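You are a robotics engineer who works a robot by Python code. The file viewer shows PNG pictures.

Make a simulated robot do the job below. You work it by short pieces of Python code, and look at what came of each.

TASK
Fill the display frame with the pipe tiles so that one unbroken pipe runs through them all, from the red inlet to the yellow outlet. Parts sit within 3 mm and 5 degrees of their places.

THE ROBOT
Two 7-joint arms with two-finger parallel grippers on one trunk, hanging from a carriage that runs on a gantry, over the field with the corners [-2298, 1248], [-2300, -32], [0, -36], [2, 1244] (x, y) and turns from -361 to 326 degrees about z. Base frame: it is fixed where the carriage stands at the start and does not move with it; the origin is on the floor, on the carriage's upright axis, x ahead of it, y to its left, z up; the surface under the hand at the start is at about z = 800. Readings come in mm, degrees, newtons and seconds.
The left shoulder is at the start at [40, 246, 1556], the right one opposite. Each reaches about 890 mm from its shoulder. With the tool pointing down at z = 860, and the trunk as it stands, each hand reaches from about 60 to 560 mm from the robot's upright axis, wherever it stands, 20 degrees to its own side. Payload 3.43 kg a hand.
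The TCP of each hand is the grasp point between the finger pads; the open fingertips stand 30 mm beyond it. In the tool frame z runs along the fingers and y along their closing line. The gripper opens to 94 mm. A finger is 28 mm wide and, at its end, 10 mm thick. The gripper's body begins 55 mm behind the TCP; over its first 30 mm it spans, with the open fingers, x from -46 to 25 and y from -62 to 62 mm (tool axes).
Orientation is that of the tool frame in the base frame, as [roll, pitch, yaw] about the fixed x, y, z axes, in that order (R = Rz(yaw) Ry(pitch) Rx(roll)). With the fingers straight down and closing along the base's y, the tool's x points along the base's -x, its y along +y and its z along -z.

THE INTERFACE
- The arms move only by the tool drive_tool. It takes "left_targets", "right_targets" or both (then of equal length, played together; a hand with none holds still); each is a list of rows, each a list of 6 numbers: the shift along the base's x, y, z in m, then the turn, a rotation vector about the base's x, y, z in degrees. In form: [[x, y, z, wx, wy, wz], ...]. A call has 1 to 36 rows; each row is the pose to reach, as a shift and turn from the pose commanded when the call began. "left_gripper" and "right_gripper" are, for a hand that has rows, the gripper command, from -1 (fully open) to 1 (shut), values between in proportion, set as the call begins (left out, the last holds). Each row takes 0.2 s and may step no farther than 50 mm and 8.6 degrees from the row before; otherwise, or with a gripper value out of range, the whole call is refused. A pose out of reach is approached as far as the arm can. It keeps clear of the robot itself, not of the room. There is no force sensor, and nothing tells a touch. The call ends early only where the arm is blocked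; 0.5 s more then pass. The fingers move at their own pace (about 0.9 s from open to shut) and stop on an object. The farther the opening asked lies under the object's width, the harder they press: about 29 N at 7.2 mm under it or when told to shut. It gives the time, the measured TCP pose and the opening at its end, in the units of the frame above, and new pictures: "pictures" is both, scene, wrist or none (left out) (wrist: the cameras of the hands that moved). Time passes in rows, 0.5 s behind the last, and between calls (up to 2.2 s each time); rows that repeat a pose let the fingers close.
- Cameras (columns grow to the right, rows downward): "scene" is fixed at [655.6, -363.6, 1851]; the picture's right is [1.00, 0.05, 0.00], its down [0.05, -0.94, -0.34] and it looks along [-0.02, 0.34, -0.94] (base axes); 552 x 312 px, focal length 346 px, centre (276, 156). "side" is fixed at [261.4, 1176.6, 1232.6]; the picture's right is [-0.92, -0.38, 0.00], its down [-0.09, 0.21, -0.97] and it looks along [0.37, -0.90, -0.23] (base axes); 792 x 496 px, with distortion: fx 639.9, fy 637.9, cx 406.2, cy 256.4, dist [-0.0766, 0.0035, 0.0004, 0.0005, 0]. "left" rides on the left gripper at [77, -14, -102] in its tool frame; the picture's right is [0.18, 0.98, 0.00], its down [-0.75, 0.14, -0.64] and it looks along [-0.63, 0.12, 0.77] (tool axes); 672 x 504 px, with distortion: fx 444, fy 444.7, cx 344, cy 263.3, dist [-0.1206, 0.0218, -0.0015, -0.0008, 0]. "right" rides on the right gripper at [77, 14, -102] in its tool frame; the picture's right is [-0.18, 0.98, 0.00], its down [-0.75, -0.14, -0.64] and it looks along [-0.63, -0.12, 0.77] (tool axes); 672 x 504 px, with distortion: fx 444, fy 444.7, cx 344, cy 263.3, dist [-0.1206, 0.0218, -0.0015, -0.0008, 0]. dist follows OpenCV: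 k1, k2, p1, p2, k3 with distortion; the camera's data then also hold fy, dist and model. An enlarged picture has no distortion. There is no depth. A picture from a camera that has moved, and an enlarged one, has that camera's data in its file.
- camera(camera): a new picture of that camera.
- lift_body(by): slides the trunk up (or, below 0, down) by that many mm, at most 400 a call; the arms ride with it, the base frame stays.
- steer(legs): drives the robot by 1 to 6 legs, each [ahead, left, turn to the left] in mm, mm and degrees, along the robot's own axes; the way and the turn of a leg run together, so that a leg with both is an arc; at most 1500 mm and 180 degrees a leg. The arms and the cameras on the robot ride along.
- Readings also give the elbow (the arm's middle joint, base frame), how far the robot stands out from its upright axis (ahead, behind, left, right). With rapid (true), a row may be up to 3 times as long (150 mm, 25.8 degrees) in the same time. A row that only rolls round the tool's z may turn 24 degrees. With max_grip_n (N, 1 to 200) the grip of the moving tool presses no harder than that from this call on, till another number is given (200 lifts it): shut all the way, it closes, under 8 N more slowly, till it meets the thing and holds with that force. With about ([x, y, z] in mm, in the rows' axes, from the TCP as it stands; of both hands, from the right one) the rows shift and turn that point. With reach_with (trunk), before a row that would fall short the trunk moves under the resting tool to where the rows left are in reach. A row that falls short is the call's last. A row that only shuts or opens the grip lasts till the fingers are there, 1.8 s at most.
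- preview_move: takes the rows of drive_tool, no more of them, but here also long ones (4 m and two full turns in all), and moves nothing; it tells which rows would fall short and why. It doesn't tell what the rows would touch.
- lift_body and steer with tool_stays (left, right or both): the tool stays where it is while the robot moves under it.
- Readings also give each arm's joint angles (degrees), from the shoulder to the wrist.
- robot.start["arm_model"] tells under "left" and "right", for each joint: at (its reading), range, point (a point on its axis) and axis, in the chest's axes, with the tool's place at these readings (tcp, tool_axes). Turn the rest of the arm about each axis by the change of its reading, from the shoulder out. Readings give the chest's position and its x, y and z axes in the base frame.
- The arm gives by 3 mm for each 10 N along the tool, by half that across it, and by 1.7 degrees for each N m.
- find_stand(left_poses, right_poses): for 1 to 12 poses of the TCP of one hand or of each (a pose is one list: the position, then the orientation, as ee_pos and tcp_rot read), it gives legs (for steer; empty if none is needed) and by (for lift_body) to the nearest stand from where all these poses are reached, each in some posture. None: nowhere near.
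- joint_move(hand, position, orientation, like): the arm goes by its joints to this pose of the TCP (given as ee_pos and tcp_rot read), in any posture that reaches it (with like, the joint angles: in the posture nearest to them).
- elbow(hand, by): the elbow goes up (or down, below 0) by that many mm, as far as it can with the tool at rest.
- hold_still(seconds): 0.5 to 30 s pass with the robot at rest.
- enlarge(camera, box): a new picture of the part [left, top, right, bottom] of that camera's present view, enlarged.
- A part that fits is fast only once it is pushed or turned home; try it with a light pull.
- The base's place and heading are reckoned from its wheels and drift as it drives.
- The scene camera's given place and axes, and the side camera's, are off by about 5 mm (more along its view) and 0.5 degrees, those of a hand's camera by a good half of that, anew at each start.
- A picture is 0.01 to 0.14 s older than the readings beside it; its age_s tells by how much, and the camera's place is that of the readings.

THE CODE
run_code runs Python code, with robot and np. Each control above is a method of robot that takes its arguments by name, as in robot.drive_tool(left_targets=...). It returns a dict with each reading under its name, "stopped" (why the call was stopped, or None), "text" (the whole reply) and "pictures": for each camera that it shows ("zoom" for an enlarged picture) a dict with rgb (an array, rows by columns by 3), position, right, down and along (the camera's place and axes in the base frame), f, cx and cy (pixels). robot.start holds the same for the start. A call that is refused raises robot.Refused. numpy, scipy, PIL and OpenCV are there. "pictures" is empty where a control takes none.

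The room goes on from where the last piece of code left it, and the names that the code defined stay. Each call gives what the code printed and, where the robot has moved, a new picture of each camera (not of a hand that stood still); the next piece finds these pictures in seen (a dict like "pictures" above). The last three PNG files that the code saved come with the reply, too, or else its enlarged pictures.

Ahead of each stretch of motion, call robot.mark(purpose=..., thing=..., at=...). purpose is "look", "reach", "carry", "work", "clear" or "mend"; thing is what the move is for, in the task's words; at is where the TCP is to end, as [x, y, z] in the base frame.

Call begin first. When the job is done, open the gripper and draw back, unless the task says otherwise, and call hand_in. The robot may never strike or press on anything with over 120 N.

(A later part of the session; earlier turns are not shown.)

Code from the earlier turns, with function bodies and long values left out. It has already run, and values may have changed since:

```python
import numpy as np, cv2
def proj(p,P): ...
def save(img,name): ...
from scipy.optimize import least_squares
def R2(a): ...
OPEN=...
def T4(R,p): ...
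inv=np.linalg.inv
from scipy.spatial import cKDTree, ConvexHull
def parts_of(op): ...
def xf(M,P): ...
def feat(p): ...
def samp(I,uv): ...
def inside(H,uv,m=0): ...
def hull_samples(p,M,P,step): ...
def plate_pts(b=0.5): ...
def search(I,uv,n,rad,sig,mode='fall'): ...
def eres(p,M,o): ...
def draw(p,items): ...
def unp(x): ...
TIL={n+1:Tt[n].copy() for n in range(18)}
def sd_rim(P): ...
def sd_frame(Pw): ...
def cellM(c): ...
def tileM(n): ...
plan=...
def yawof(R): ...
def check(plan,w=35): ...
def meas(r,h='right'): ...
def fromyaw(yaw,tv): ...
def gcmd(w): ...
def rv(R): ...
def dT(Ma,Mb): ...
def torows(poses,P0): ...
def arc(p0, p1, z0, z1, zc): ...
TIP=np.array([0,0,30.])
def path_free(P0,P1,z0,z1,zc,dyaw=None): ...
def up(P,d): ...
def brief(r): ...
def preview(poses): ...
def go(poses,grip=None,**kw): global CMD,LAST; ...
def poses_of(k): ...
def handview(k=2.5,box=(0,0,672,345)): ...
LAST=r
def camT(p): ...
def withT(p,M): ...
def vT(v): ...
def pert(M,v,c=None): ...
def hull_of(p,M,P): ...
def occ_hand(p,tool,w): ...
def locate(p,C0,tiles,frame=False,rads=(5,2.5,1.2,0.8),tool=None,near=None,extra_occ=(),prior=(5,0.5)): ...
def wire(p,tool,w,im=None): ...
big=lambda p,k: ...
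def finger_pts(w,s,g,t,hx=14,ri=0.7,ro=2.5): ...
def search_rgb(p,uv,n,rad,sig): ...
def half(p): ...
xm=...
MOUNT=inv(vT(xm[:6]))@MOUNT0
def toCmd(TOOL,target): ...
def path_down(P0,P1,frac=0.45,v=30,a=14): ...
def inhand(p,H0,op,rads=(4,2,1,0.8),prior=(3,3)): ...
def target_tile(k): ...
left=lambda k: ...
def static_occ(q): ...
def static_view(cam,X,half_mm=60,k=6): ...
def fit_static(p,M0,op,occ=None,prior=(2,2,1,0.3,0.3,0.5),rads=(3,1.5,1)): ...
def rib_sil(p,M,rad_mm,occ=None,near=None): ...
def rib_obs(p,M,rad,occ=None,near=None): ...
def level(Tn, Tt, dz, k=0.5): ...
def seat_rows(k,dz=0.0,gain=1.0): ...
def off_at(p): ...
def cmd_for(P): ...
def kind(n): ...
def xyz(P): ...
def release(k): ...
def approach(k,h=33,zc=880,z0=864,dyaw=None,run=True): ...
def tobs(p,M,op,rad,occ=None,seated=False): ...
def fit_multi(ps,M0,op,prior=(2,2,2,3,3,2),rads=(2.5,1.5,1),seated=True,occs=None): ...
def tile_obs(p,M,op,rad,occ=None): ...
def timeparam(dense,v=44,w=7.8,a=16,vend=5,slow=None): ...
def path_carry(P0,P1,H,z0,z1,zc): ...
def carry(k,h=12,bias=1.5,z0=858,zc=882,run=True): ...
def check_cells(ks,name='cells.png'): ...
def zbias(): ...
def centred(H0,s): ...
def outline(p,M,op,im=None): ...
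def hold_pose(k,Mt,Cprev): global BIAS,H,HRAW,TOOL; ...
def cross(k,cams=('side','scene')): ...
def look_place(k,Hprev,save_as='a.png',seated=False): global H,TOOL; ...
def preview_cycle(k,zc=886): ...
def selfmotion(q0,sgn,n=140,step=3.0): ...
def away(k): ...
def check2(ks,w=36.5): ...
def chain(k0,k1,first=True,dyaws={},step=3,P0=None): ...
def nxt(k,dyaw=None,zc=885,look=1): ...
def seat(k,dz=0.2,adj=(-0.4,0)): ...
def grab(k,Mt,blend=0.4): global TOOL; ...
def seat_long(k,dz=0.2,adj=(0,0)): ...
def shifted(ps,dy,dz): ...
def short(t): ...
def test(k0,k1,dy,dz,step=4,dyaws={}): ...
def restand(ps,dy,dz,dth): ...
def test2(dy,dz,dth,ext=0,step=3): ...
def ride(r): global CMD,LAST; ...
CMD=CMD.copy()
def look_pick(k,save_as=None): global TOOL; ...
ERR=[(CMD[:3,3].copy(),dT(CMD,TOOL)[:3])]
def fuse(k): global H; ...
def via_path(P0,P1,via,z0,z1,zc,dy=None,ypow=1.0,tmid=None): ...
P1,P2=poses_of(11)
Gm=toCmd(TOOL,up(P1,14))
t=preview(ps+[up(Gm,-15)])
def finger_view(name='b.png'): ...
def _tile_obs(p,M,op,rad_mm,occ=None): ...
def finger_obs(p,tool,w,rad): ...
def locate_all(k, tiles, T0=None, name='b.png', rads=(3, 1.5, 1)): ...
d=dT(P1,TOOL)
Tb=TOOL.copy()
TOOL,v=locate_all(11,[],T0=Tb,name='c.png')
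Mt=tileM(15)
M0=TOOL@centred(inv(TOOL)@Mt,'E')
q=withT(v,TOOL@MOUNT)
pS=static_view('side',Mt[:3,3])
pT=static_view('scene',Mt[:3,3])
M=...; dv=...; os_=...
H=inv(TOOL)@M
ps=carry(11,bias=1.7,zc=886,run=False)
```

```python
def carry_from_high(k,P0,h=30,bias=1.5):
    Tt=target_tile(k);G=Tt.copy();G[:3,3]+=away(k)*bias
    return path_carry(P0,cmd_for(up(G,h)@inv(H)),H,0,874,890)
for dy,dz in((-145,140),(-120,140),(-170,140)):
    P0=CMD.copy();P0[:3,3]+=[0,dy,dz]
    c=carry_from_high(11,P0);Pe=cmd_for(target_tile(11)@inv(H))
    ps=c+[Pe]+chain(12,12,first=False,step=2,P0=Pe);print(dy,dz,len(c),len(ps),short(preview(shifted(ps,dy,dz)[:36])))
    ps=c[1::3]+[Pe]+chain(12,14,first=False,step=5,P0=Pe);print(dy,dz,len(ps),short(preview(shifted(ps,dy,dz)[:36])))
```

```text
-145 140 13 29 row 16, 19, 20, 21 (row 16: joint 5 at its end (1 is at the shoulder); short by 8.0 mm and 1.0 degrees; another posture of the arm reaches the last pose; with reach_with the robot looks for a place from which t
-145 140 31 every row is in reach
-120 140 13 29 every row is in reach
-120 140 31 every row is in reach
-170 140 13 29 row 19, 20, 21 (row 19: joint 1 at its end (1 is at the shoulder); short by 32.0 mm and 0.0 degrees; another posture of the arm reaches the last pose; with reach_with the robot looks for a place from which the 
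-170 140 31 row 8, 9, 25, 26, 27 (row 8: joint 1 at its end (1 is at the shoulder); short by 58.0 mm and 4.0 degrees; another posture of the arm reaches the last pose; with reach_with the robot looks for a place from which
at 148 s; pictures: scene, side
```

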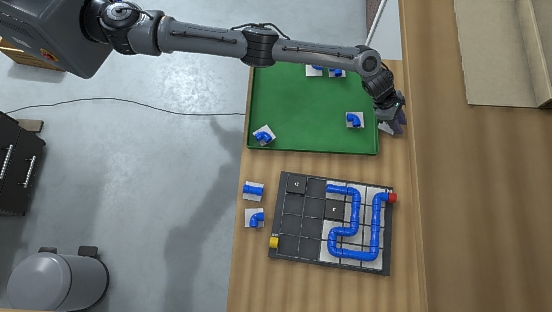

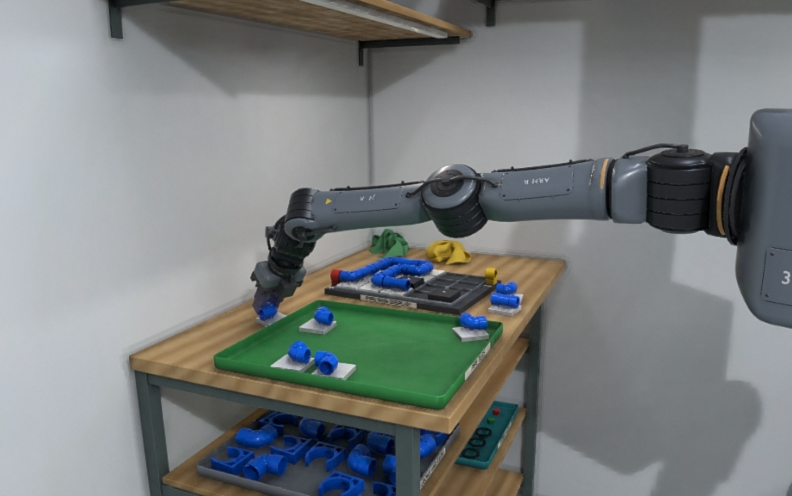

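```python
import inspect
p1=robot.camera(camera='scene')['pictures']['scene'];p2=robot.camera(camera='side')['pictures']['side'];p3=robot.camera(camera='right')['pictures']['right']
save(cv2.resize(p1['rgb'],None,fx=2,fy=2),'a.png');save(p2['rgb'],'b.png');save(p3['rgb'],'c.png')
for k in range(11,18): print(k,plan[k],xyz(poses_of(k)[0]),xyz(poses_of(k)[1]))
```

```text
11 (15, 'E', (1, 0), 'S', 37.7, 38, 0, 1, 3.3, (0, 230, 68), 1125) [1017.0, 112.0, 847.0] [762.0, -130.0, 862.0]
12 (12, 'S', (1, 1), 'W', 30, 0, 0, 1, 11, (0, 230, 68), 1100) [890.0, 101.0, 848.0] [728.0, -166.0, 860.0]
13 (18, 'S', (0, 1), 'S', 30, 0, 0, 1, 11, (0, 230, 68), 1100) [584.0, -237.0, 844.0] [695.0, -193.0, 860.0]
14 (3, 'E', (0, 2), 'E', 30, 0, 0, 1, 11, (0, 230, 68), 1100) [780.0, 319.0, 848.0] [722.0, -226.0, 860.0]
15 (13, 'S', (1, 2), 'S', 33, 26, 0, 1, 3.5, (0, 230, 68), 1100) [607.0, 42.0, 853.0] [750.0, -250.0, 865.0]
16 (4, 'S', (1, 3), 'W', 30, 0, 0, 1, 11, (0, 230, 68), 1100) [832.0, 287.0, 848.0] [716.0, -285.0, 860.0]
17 (17, 'E', (0, 3), 'E', 12.5, 0, 0, 0, 11, (0, 230, 68), 1100) [585.0, -128.0, 844.0] [699.0, -284.0, 860.0]
at 148 s; pictures: a.png, b.png, c.png
```

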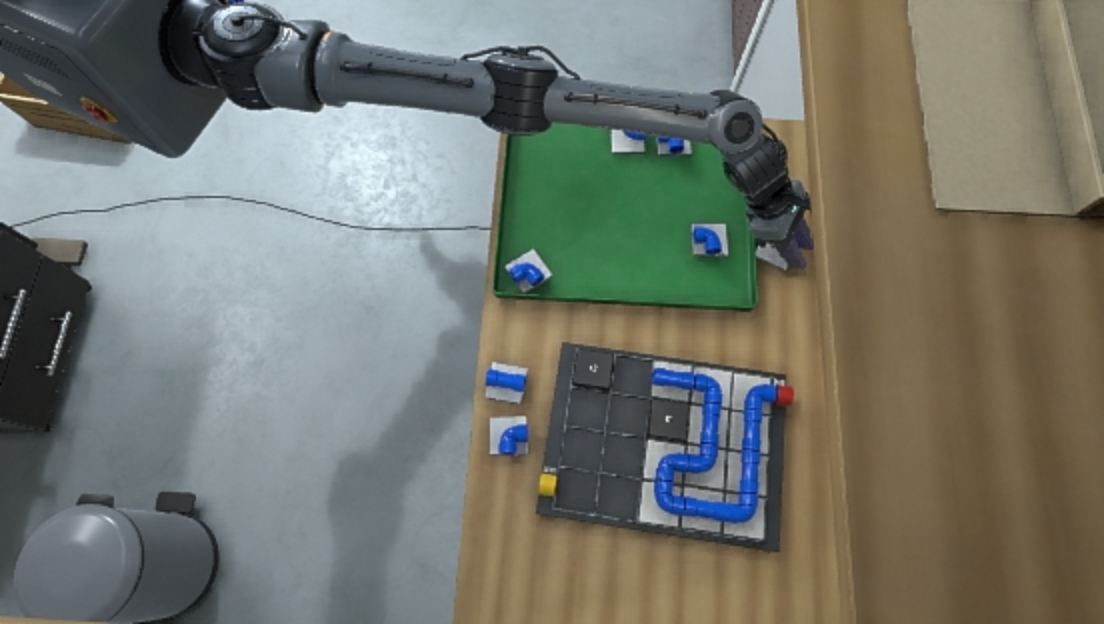

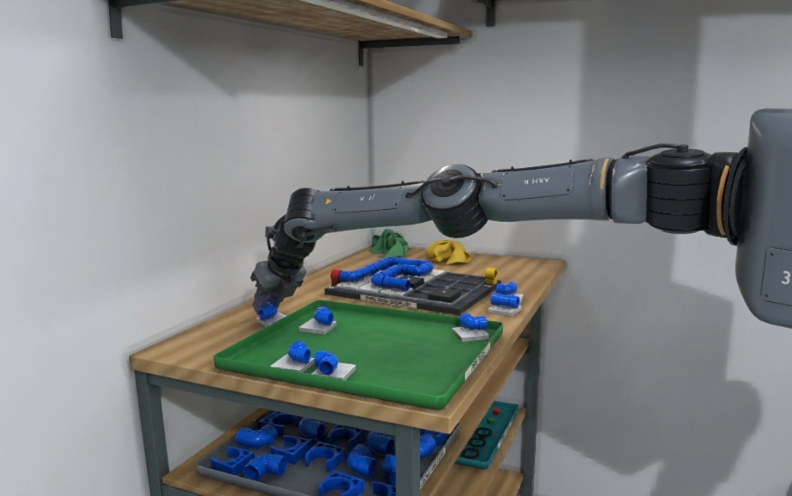

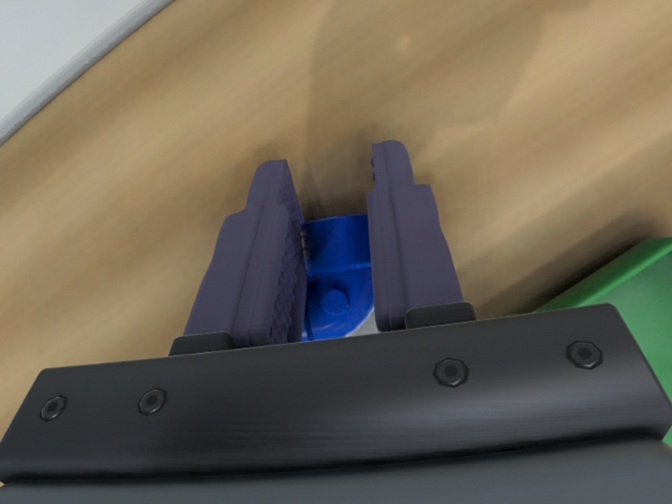

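```python
k=11
P2=target_tile(k)@inv(H)
robot.mark(purpose='carry',thing=kind(plan[k][0])+' into its cell of the display frame',at=xyz(P2))
c0=np.array(LAST['chest position']);m0=meas(LAST)
r=robot.lift_body(by=140);d1=ride(r);print(d1)
assert not r['stopped'] and 22<r['right_width']<28
hd=np.radians(67.7);dy=-120
r=robot.steer(legs=[[dy*np.sin(hd),dy*np.cos(hd),0]]);d2=ride(r);print(d2,r['stopped'])
c1=np.array(r['chest position']);print('chest moved',c1-c0,'tool moved',dT(m0,meas(r)),r['chest axes'])
```

```text
t 150.3 stop None pos [1018.2, 113.6, 986.2] rot [179.9, -37.9, -24.9] w 25.7 
  q [82.0, 73.0, -126.7, 13.6, -45.2, 13.5, -35.7] elbow [580.3, 201.2, 1225.9] chest [-1.1, 264.2, 1258.6] [0.4, 266.8, 67.6]
[  1.2    0.8  140.7   -0.07   0.03  -0.06]
t 152.1 stop None pos [1018.0, -5.3, 987.5] rot [-180.0, -37.9, -24.9] w 25.7 
  q [82.0, 73.0, -126.7, 13.6, -45.2, 13.5, -35.7] elbow [582.4, 80.6, 1219.9] chest [0.6, 145.7, 1257.6] [3.5, 145.8, 67.6]
[  -0.2  -118.9     1.3     0.07   -0.03    0.06] None
chest moved [   0.4 -119.4  138.2] tool moved [   1.  -118.1  142.     0.     0.     0. ] [[0.3792, 0.9253, 0.0003], [-0.9253, 0.3792, 0.0002], [0.0, -0.0003, 1.0]]
at 152 s; pictures: scene, right, left, side
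```

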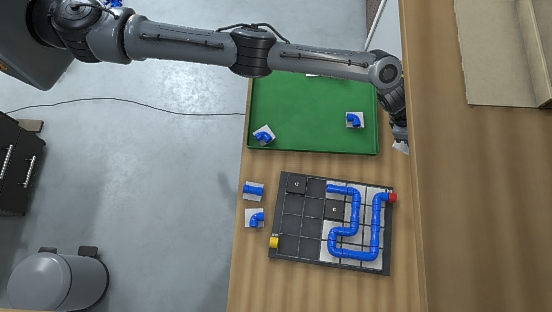

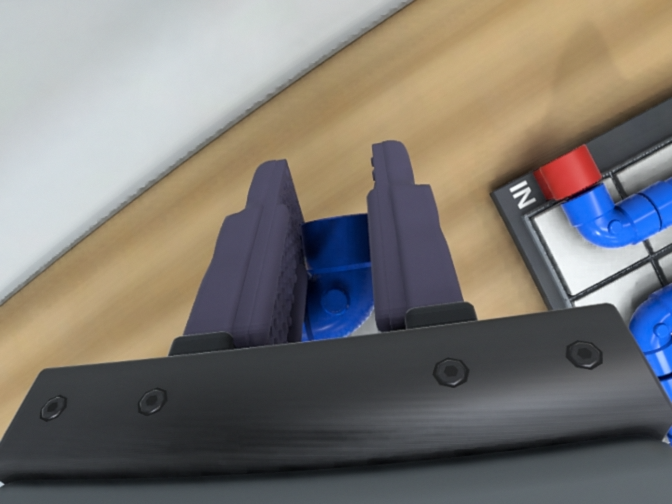

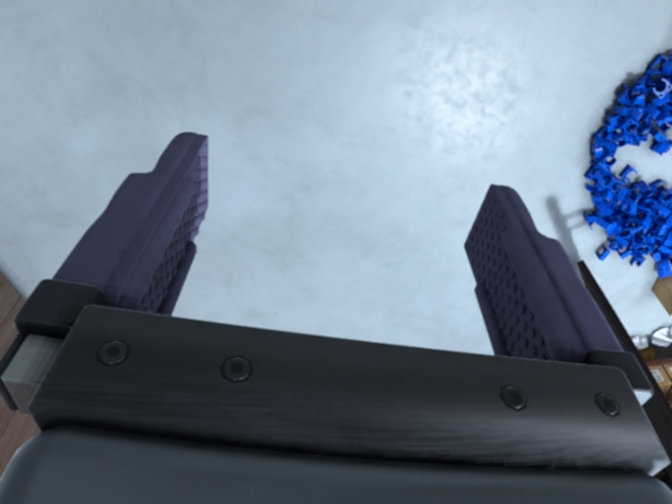

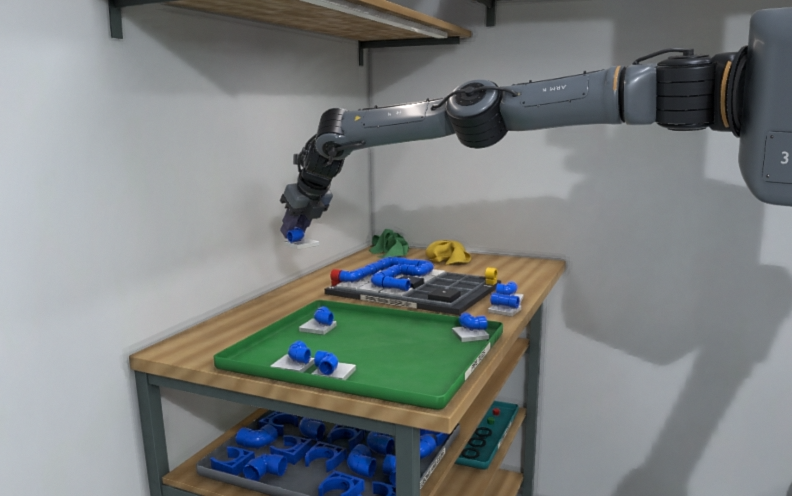

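```python
CMD[:3,3]+=[1.0,-119.5,140.0]
print(dT(CMD,meas(LAST)))
ps=carry_from_high(11,CMD,h=36)
print(len(ps),[xyz(P@H) for P in ps])
P2=target_tile(11)@inv(H)
t=preview(ps+[cmd_for(up(P2,-1))]);print(t)
ch=chain(12,13,first=False,P0=cmd_for(P2));print(len(ch))
print(preview((ps[1::2]+[cmd_for(up(P2,-1))]+ch)[:36]))
print([ (np.round(a).tolist(),np.round(b,1).tolist()) for a,b in ERR[-10:]])
```

```text
[-4.25  1.72  1.77  0.19  0.15 -0.12]
13 [[994.0, -2.0, 948.0], [975.0, -11.0, 943.0], [950.0, -23.0, 937.0], [925.0, -34.0, 930.0], [900.0, -46.0, 924.0], [875.0, -58.0, 918.0], [849.0, -69.0, 911.0], [824.0, -81.0, 905.0], [800.0, -92.0, 899.0], [780.0, -101.0, 893.0], [767.0, -108.0, 882.0], [764.0, -109.0, 870.0], [764.0, -109.0, 862.0]]
every row is in reach
22
every row is in reach
[([1036.0, 294.0, 886.0], [-1.7, -0.7, 0.9]), ([1035.0, 290.0, 845.0], [-1.4, -1.7, 0.6]), ([800.0, -110.0, 860.0], [-2.4, -0.6, 0.2]), ([786.0, -111.0, 873.0], [-1.5, 0.3, 1.1])]
at 152 s; pictures: scene, side
```

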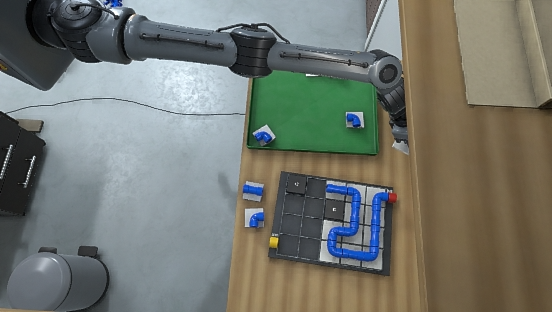

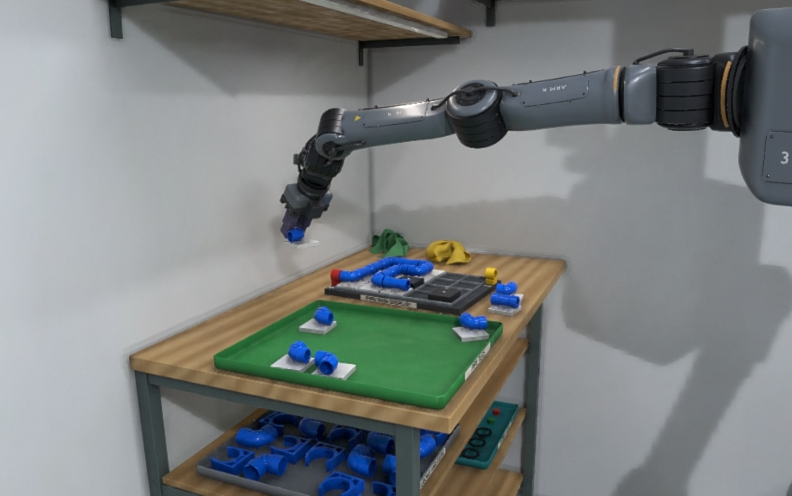

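```python
go(ps);assert 22<LAST['right_width']<28
v=look_place(11,H);cross(11);M=fuse(11)
```

```text
t 155.2 stop None pos [758.0, -128.3, 897.7] rot [-179.9, -37.7, -95.6] w 25.7 
  q [59.0, 97.7, -100.1, 64.7, -80.0, -7.3, 43.6] elbow [549.5, -55.6, 1264.1] chest [-0.5, 145.8, 1259.7] [3.5, 145.5, 67.6]
  rows 13 meas-cmd [-3.94  1.5   0.01  0.19 -0.06 -0.05]
in hand: n 16 median 0.06 p85 0.08
fit 0.14 [46, 25, 17, 18, 132, 7, 96, 137, 110, 60, 32, 7, 230] tool-cmd [-4.75  1.01  1.02  0.1   0.04 -0.4 ] tool-reading [-0.81 -0.49  1.01 -0.09  0.1  -0.35] 
TILE-TARGET [-4.28  1.26 36.32  0.1   0.04 -0.4 ]
side says [-0.17 -0.04 -0.29 -0.    0.04  0.08] 134
scene says [-0.39 -0.16 -0.    0.    0.   -0.14] 92
fused shift [-0.3  -0.07 -0.26 -0.02  0.19  0.  ] [135, 92] TILE-TARGET [-4.58  1.19 36.06  0.08  0.23 -0.4 ]
at 155 s; pictures: scene, right, side, a.png, x.png
```

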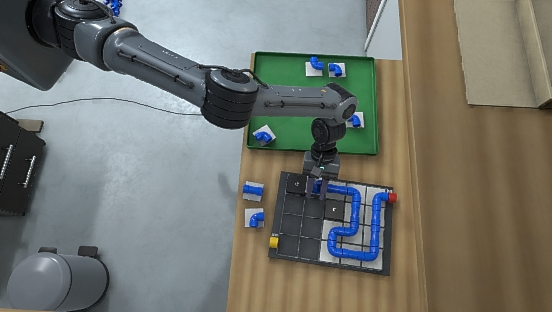

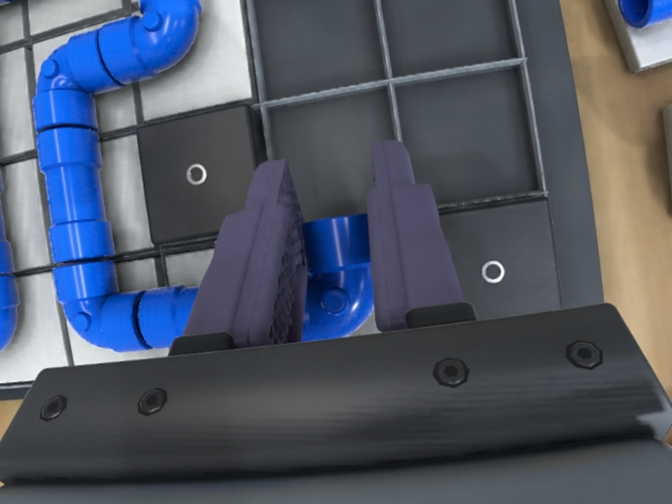

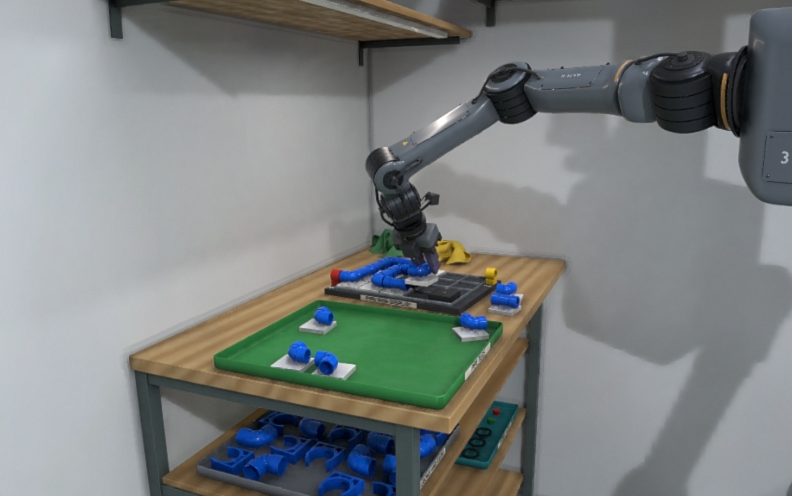

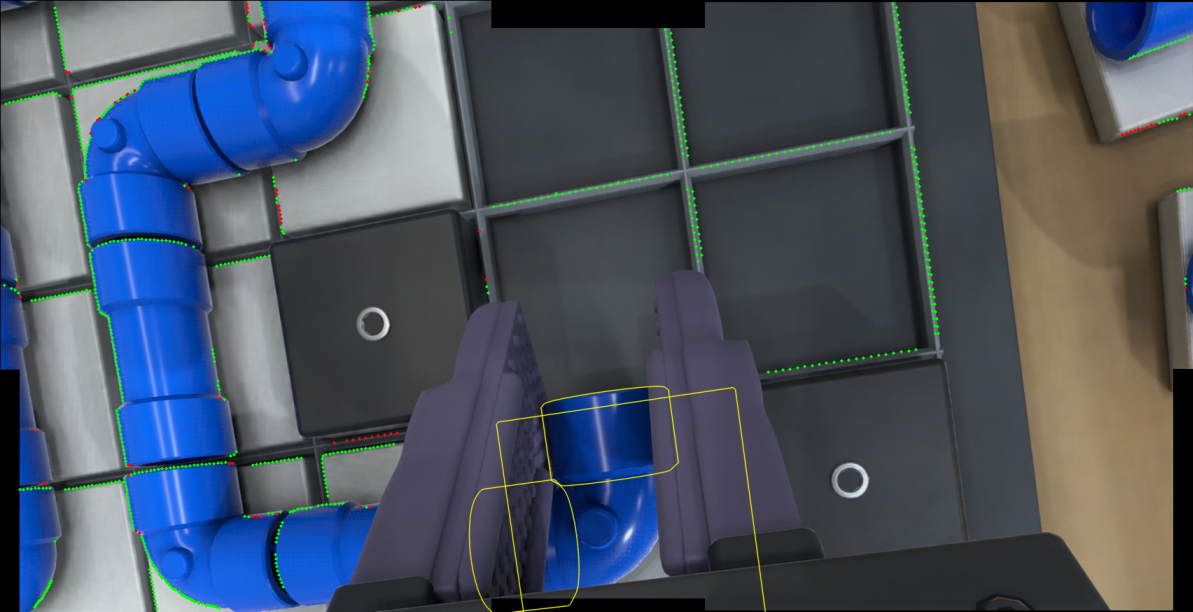

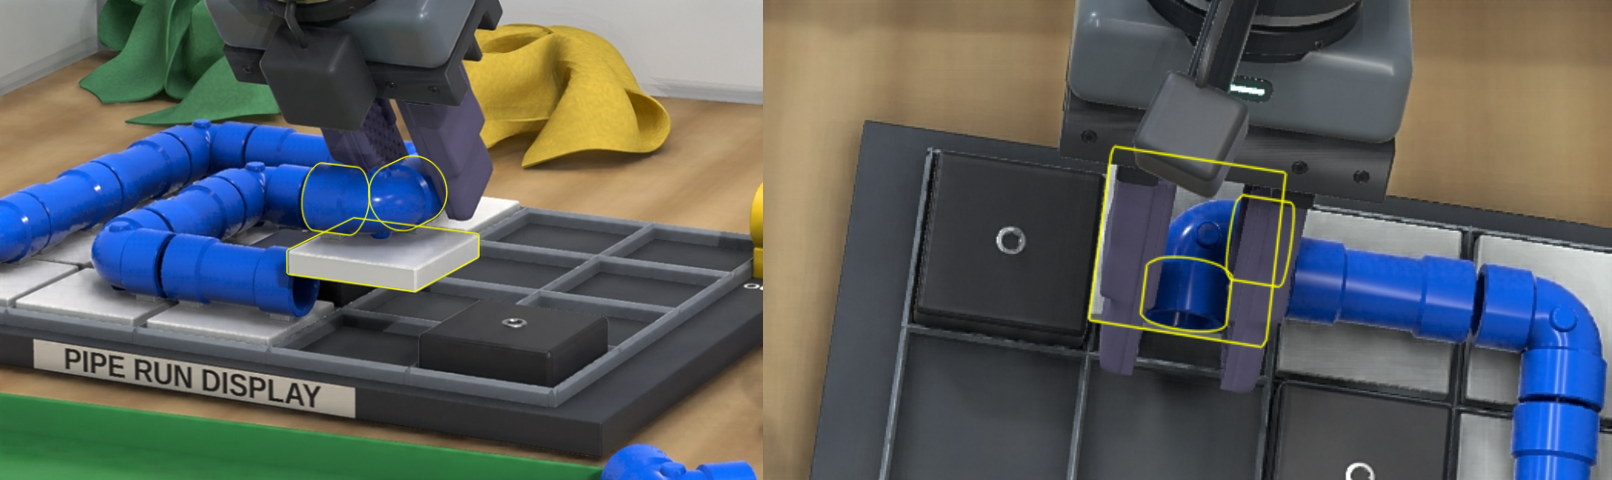

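```python
H=inv(TOOL)@M
Tn=TOOL@H;Tt=target_tile(11);h=Tn[2,3]-Tt[2,3];rows=[]
for z,bx in ((h-7,-0.8),(h-17,-0.5),(11,-0.5)):
    P=toCmd(TOOL,level(Tn,Tt,z)@inv(H));P[0,3]+=bx;rows.append(P)
assert 'every row is in reach' in preview(rows)
go(rows);v=look_place(11,H);cross(11);M=fuse(11)
```

```text
t 156.1 stop None pos [761.8, -129.7, 872.4] rot [-179.6, -37.8, -95.5] w 25.7 
  q [56.6, 94.4, -103.4, 61.9, -75.2, -4.4, 44.4] elbow [557.6, -41.7, 1252.1] chest [-0.5, 146.0, 1259.7] [3.5, 145.5, 67.6]
  rows 3 meas-cmd [-4.29  1.27 -0.24  0.11 -0.17 -0.17]
in hand: n 15 median 0.13 p85 0.17
fit 0.11 [8, 4, 96, 48, 86, 105, 70, 240] tool-cmd [-5.61  0.65  0.65  0.17  0.   -0.54] tool-reading [-1.32 -0.62  0.89  0.06  0.17 -0.37] 
TILE-TARGET [-1.28 -0.32 10.66  0.11  0.07 -0.14]
side says [-0.03 -0.07 -0.03  0.16 -0.05  0.08] 143
scene says [ 0.27  0.07 -0.   -0.   -0.   -0.04] 67
fused shift [ 0.13 -0.02 -0.    0.12 -0.28  0.18] [141, 68] TILE-TARGET [-1.15 -0.34 10.66  0.23 -0.21  0.04]
at 156 s; pictures: scene, right, side, a.png, x.png
```

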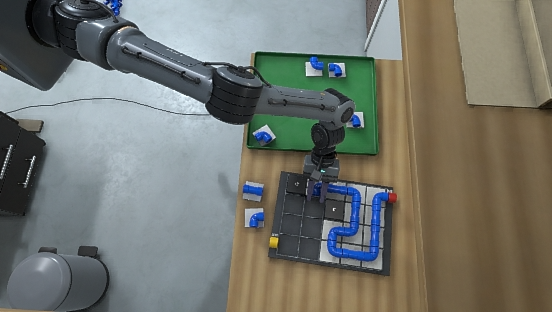

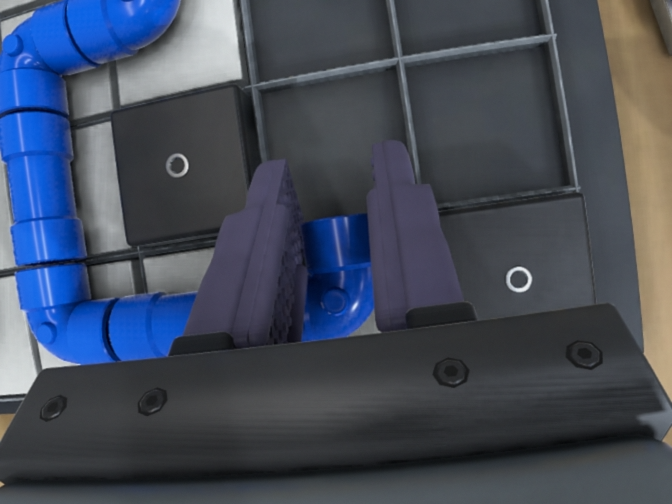

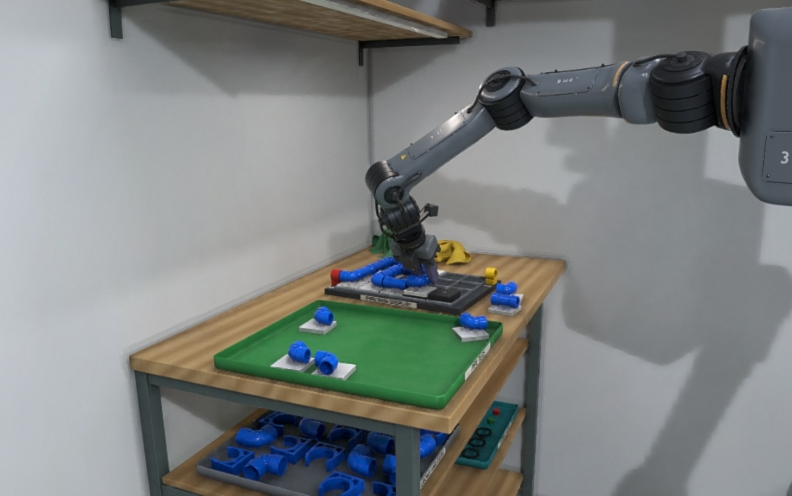

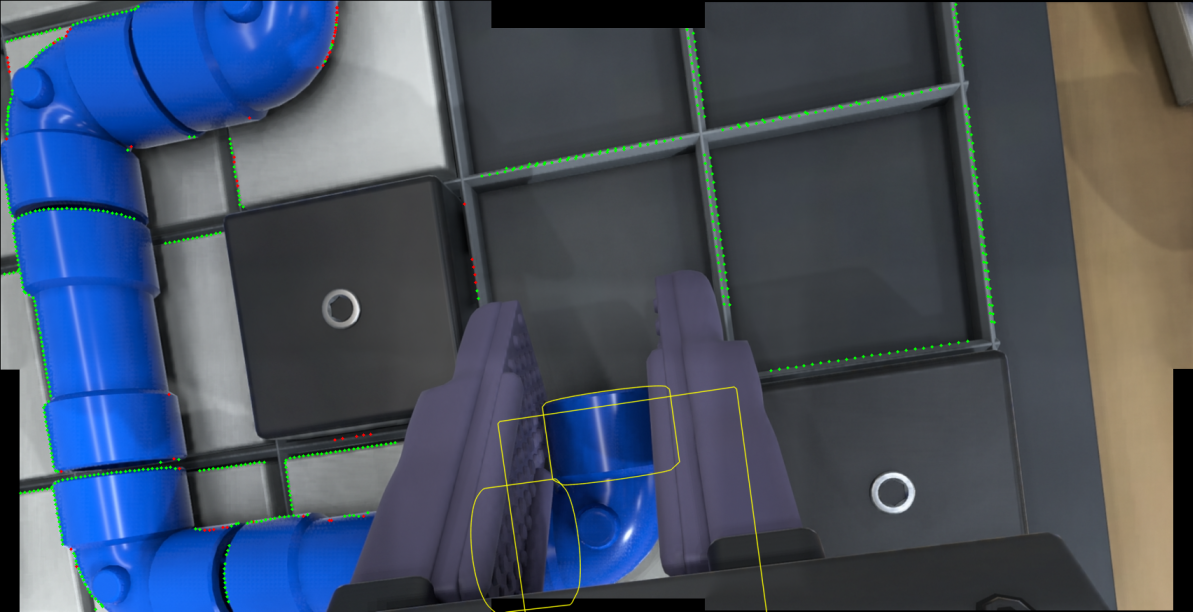

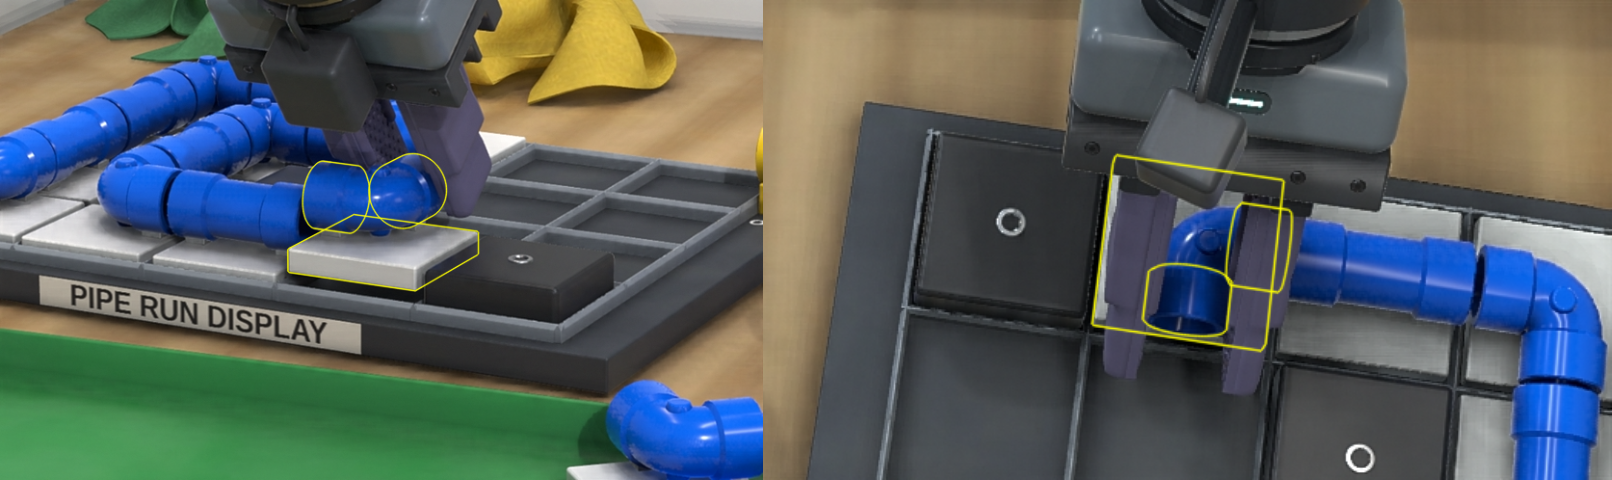

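```python
try: seat(11,0.2,adj=(0.0,0))
except AssertionError as e: print('ASSERT',e)
cross(11);M=fuse(11)
```

```text
t 157.2 stop None pos [762.6, -130.3, 862.2] rot [-179.6, -37.8, -95.5] w 25.7 
  q [55.5, 92.8, -104.5, 60.2, -73.5, -2.9, 44.9] elbow [560.1, -34.9, 1245.8] chest [-0.5, 145.9, 1259.7] [3.5, 145.5, 67.6]
  rows 3 meas-cmd [-4.8   0.32  0.    0.17 -0.13 -0.31]
in hand: n 15 median 0.14 p85 0.17
fit 0.09 [88, 22, 16, 46, 69, 259] tool-cmd [-5.47  0.57  0.58  0.22  0.02 -0.72] tool-reading [-0.66  0.25  0.58  0.05  0.15 -0.42] 
TILE-TARGET [ 0.2  -0.06  0.14  0.1   0.05 -0.18]
side says [ 0.   -0.02  0.    0.04  0.    0.02] 81
scene says [-0.18 -0.04  0.   -0.    0.    0.12] 26
fused shift [-0.08 -0.01  0.04  0.05  0.02  0.04] [81, 26] TILE-TARGET [ 0.12 -0.07  0.19  0.15  0.07 -0.15]
at 157 s; pictures: scene, right, side, s.png, x.png
```

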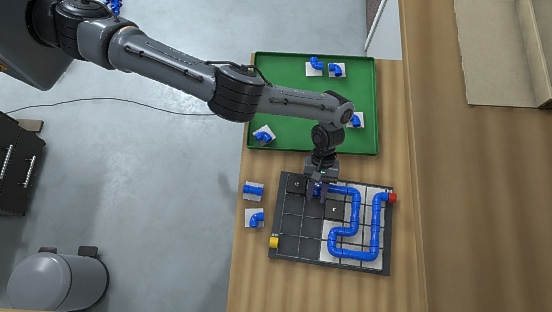

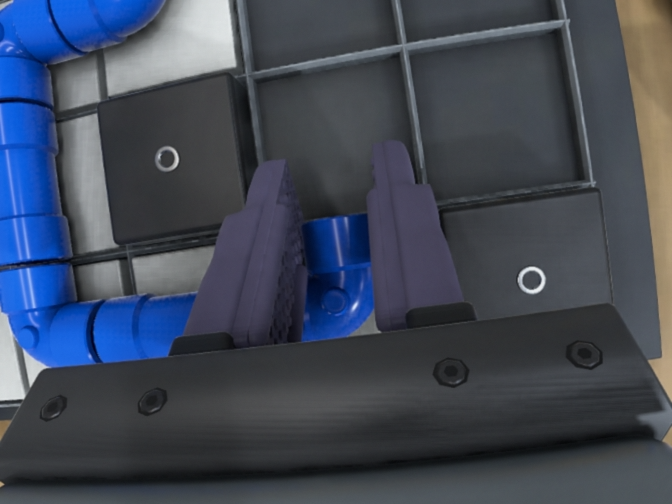

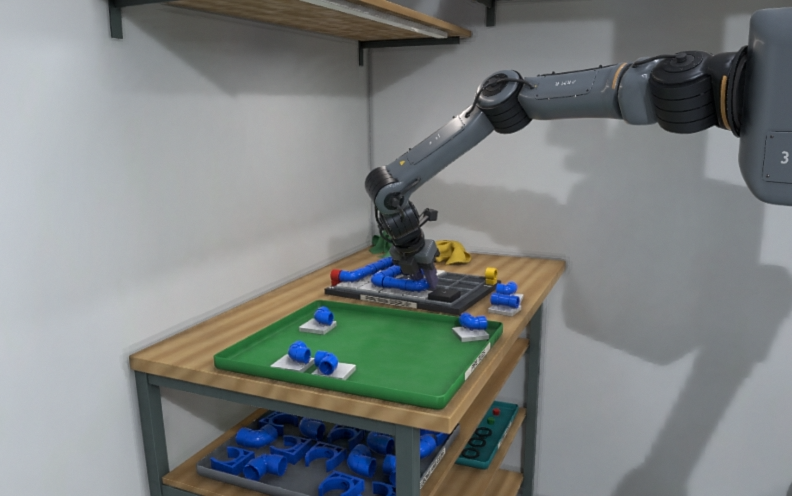

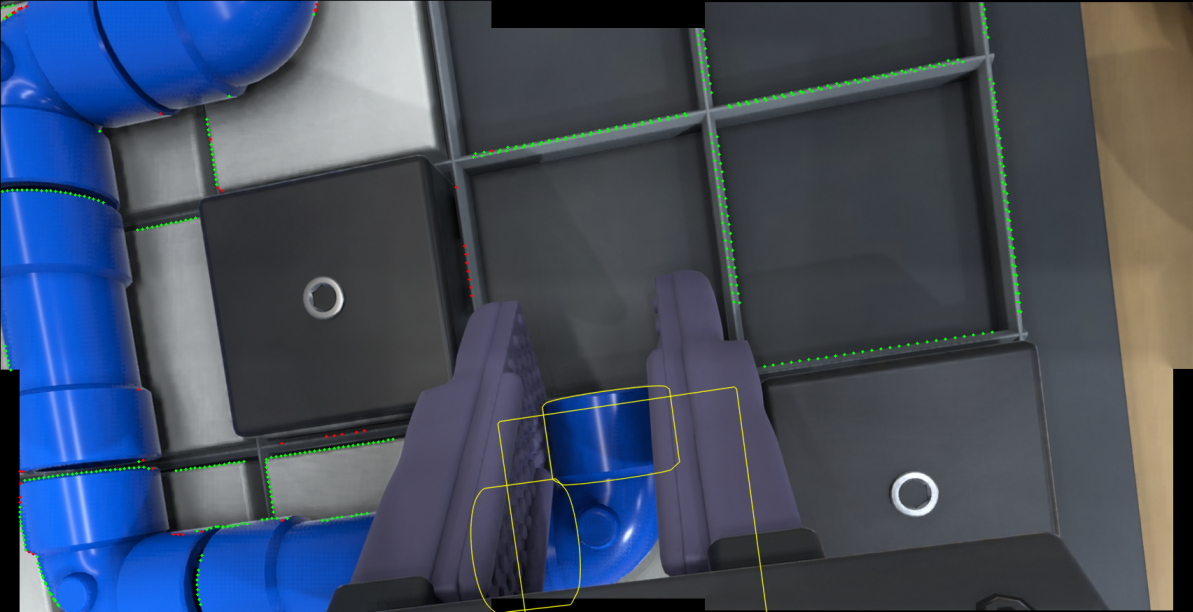

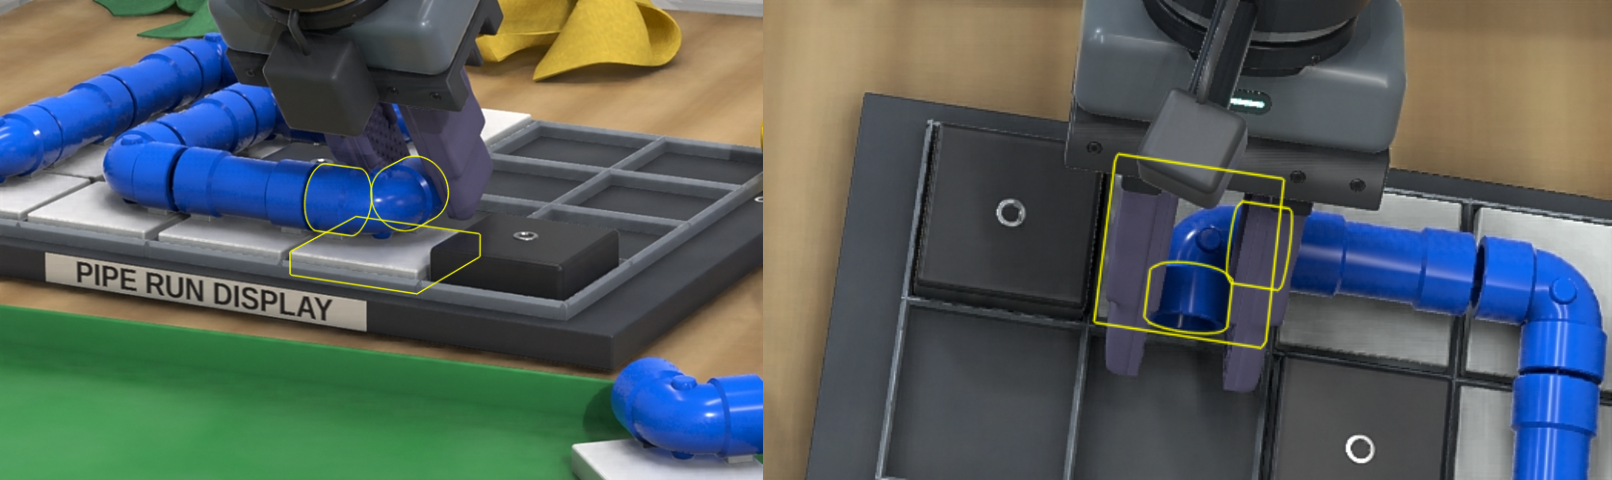

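```python
release(11)
ERR[:]=ERR[-2:]
ps=approach(12,zc=892,z0=874,run=False)
print([xyz(P@T4(np.eye(3),TIP)) for P in ps])
ch=chain(12,13,first=True,P0=ps[-1]);print(len(ch));print(preview((ps[1::2]+ch)[:36]))
```

```text
t 157.9 stop None pos [762.6, -130.5, 862.1] rot [-179.6, -37.8, -95.5] w 32.1 
  q [55.5, 92.7, -104.5, 60.2, -73.5, -2.8, 44.8] elbow [560.1, -34.9, 1245.8] chest [-0.5, 145.8, 1259.7] [3.5, 145.5, 67.6]
  rows 1 meas-cmd [-4.8   0.12 -0.1   0.17 -0.13 -0.31]
10 every row is in reach
[[766.0, -149.0, 855.0], [770.0, -142.0, 887.0], [790.0, -102.0, 892.0], [812.0, -60.0, 892.0], [833.0, -19.0, 892.0], [855.0, 23.0, 892.0], [876.0, 64.0, 892.0], [892.0, 94.0, 882.0], [895.0, 100.0, 861.0], [895.0, 100.0, 851.0]]
19
every row is in reach
at 158 s; pictures: scene, right, side
```

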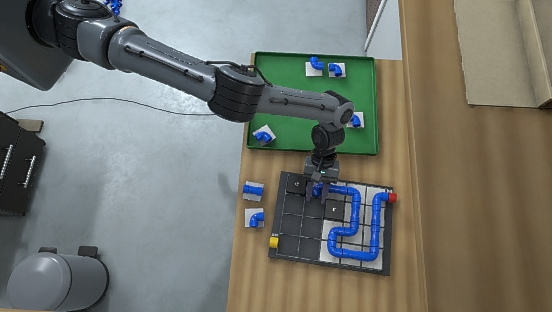

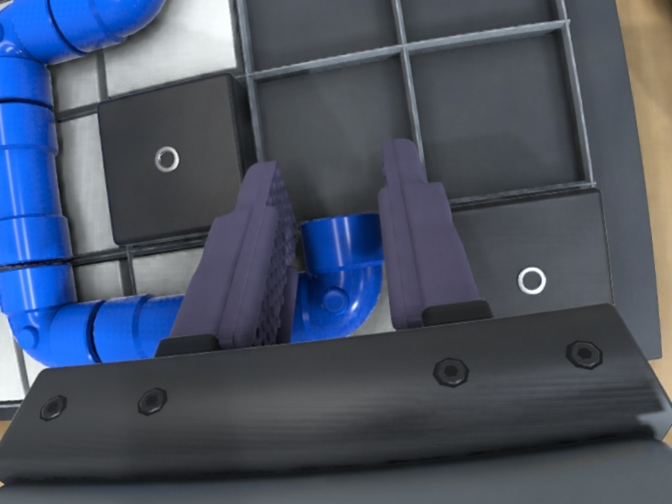

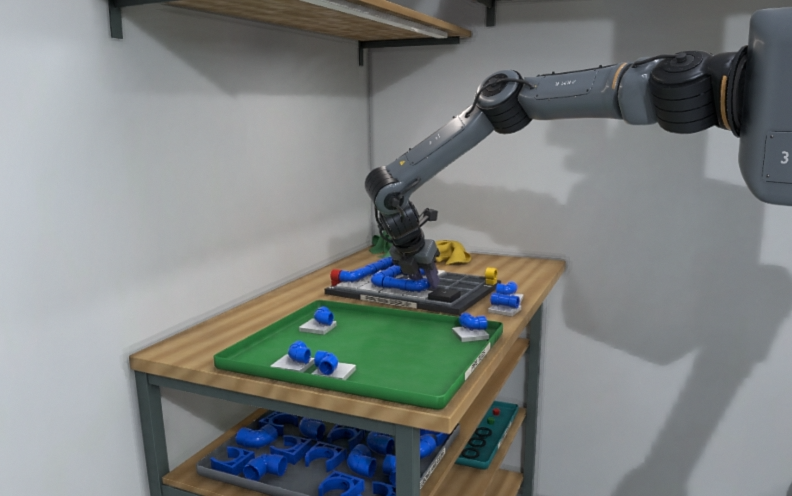

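```python
approach(12,zc=892,z0=878);v,Mt,dv=look_pick(12,'a.png');m=check_cells([10,11])
```

```text
10 every row is in reach
t 160.8 stop None pos [890.9, 101.7, 880.6] rot [-180.0, 0.2, -87.8] w 32.1 
  q [74.5, 64.8, -138.6, 16.4, -51.8, 54.7, 40.7] elbow [579.0, 113.2, 1192.0] chest [-0.5, 145.9, 1259.2] [3.5, 145.5, 67.6]
  rows 10 meas-cmd [-4.01  1.98 -0.02  0.2   0.01 -0.18]
fit 0.06 144 tool-cmd [-4.65  0.21  2.26  0.15 -0.09 -0.36] tool-reading [-0.64 -1.77  2.28 -0.05 -0.1  -0.18] 
tile vs map [-0.01  0.    0.   -0.    0.    0.05] 147 tool-target [ 0.53 -0.62 34.42  0.15 -0.09 -0.36]
cell (2, 0) dx dy dz [-0.76  0.15  0.11] rot [-0.63  0.06  0.16] [165, 71] 0.14
cell (1, 0) dx dy dz [ 0.2  -0.37  0.03] rot [0.33 0.47 0.08] [179, 110] 0.1
at 161 s; pictures: scene, right, side, a.png, cells.png
```

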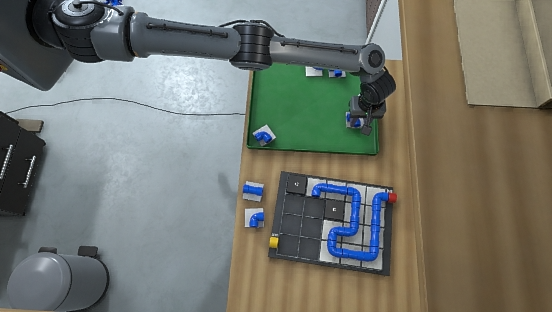

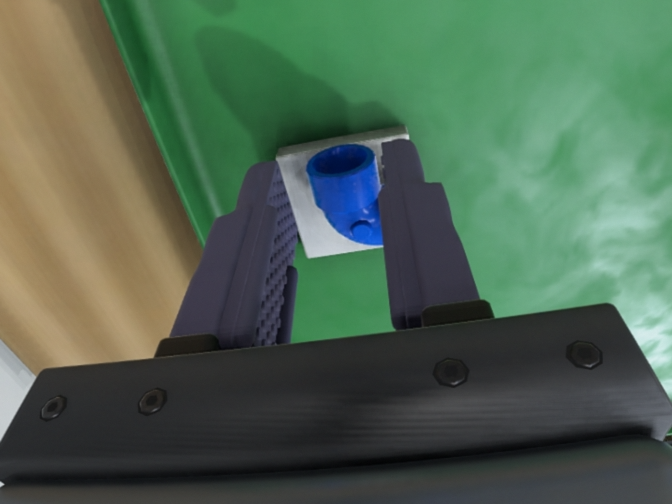

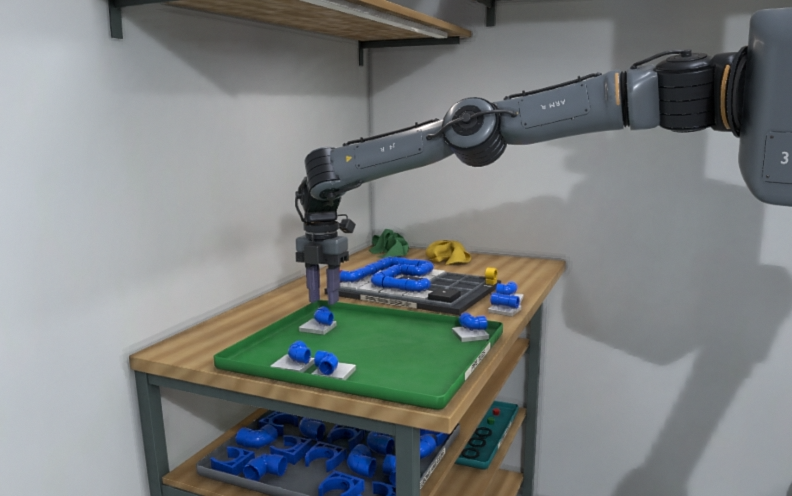

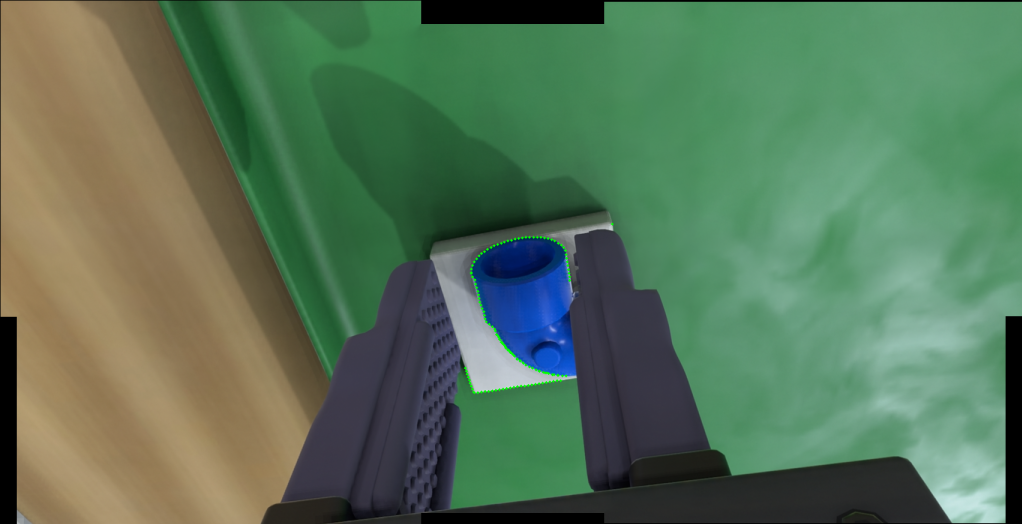

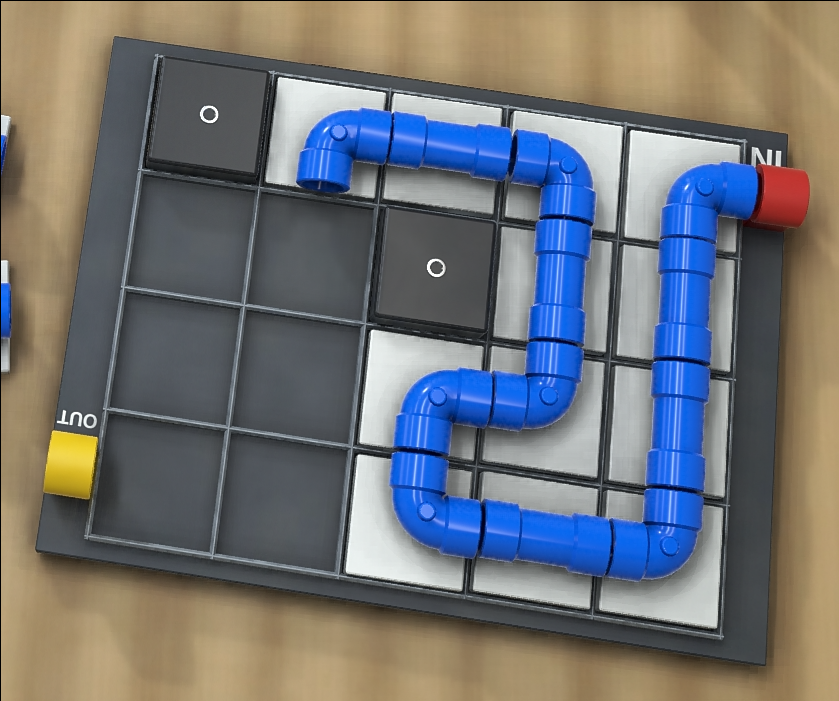

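```python
Tn,v2=locate_all(12,[(Mt,OPEN[12])]);print(dT(TOOL,Tn), zbias())
```

```text
tool-reading [-0.53 -1.78  1.73  0.19  0.01 -0.27] tool-cmd [-4.54  0.2   1.71  0.39  0.02 -0.45] [157, 58] [146] res 0.07
[ 0.11 -0.01 -0.54  0.24  0.11 -0.1 ] 1.8338554758037888
at 161 s; pictures: b.png
```

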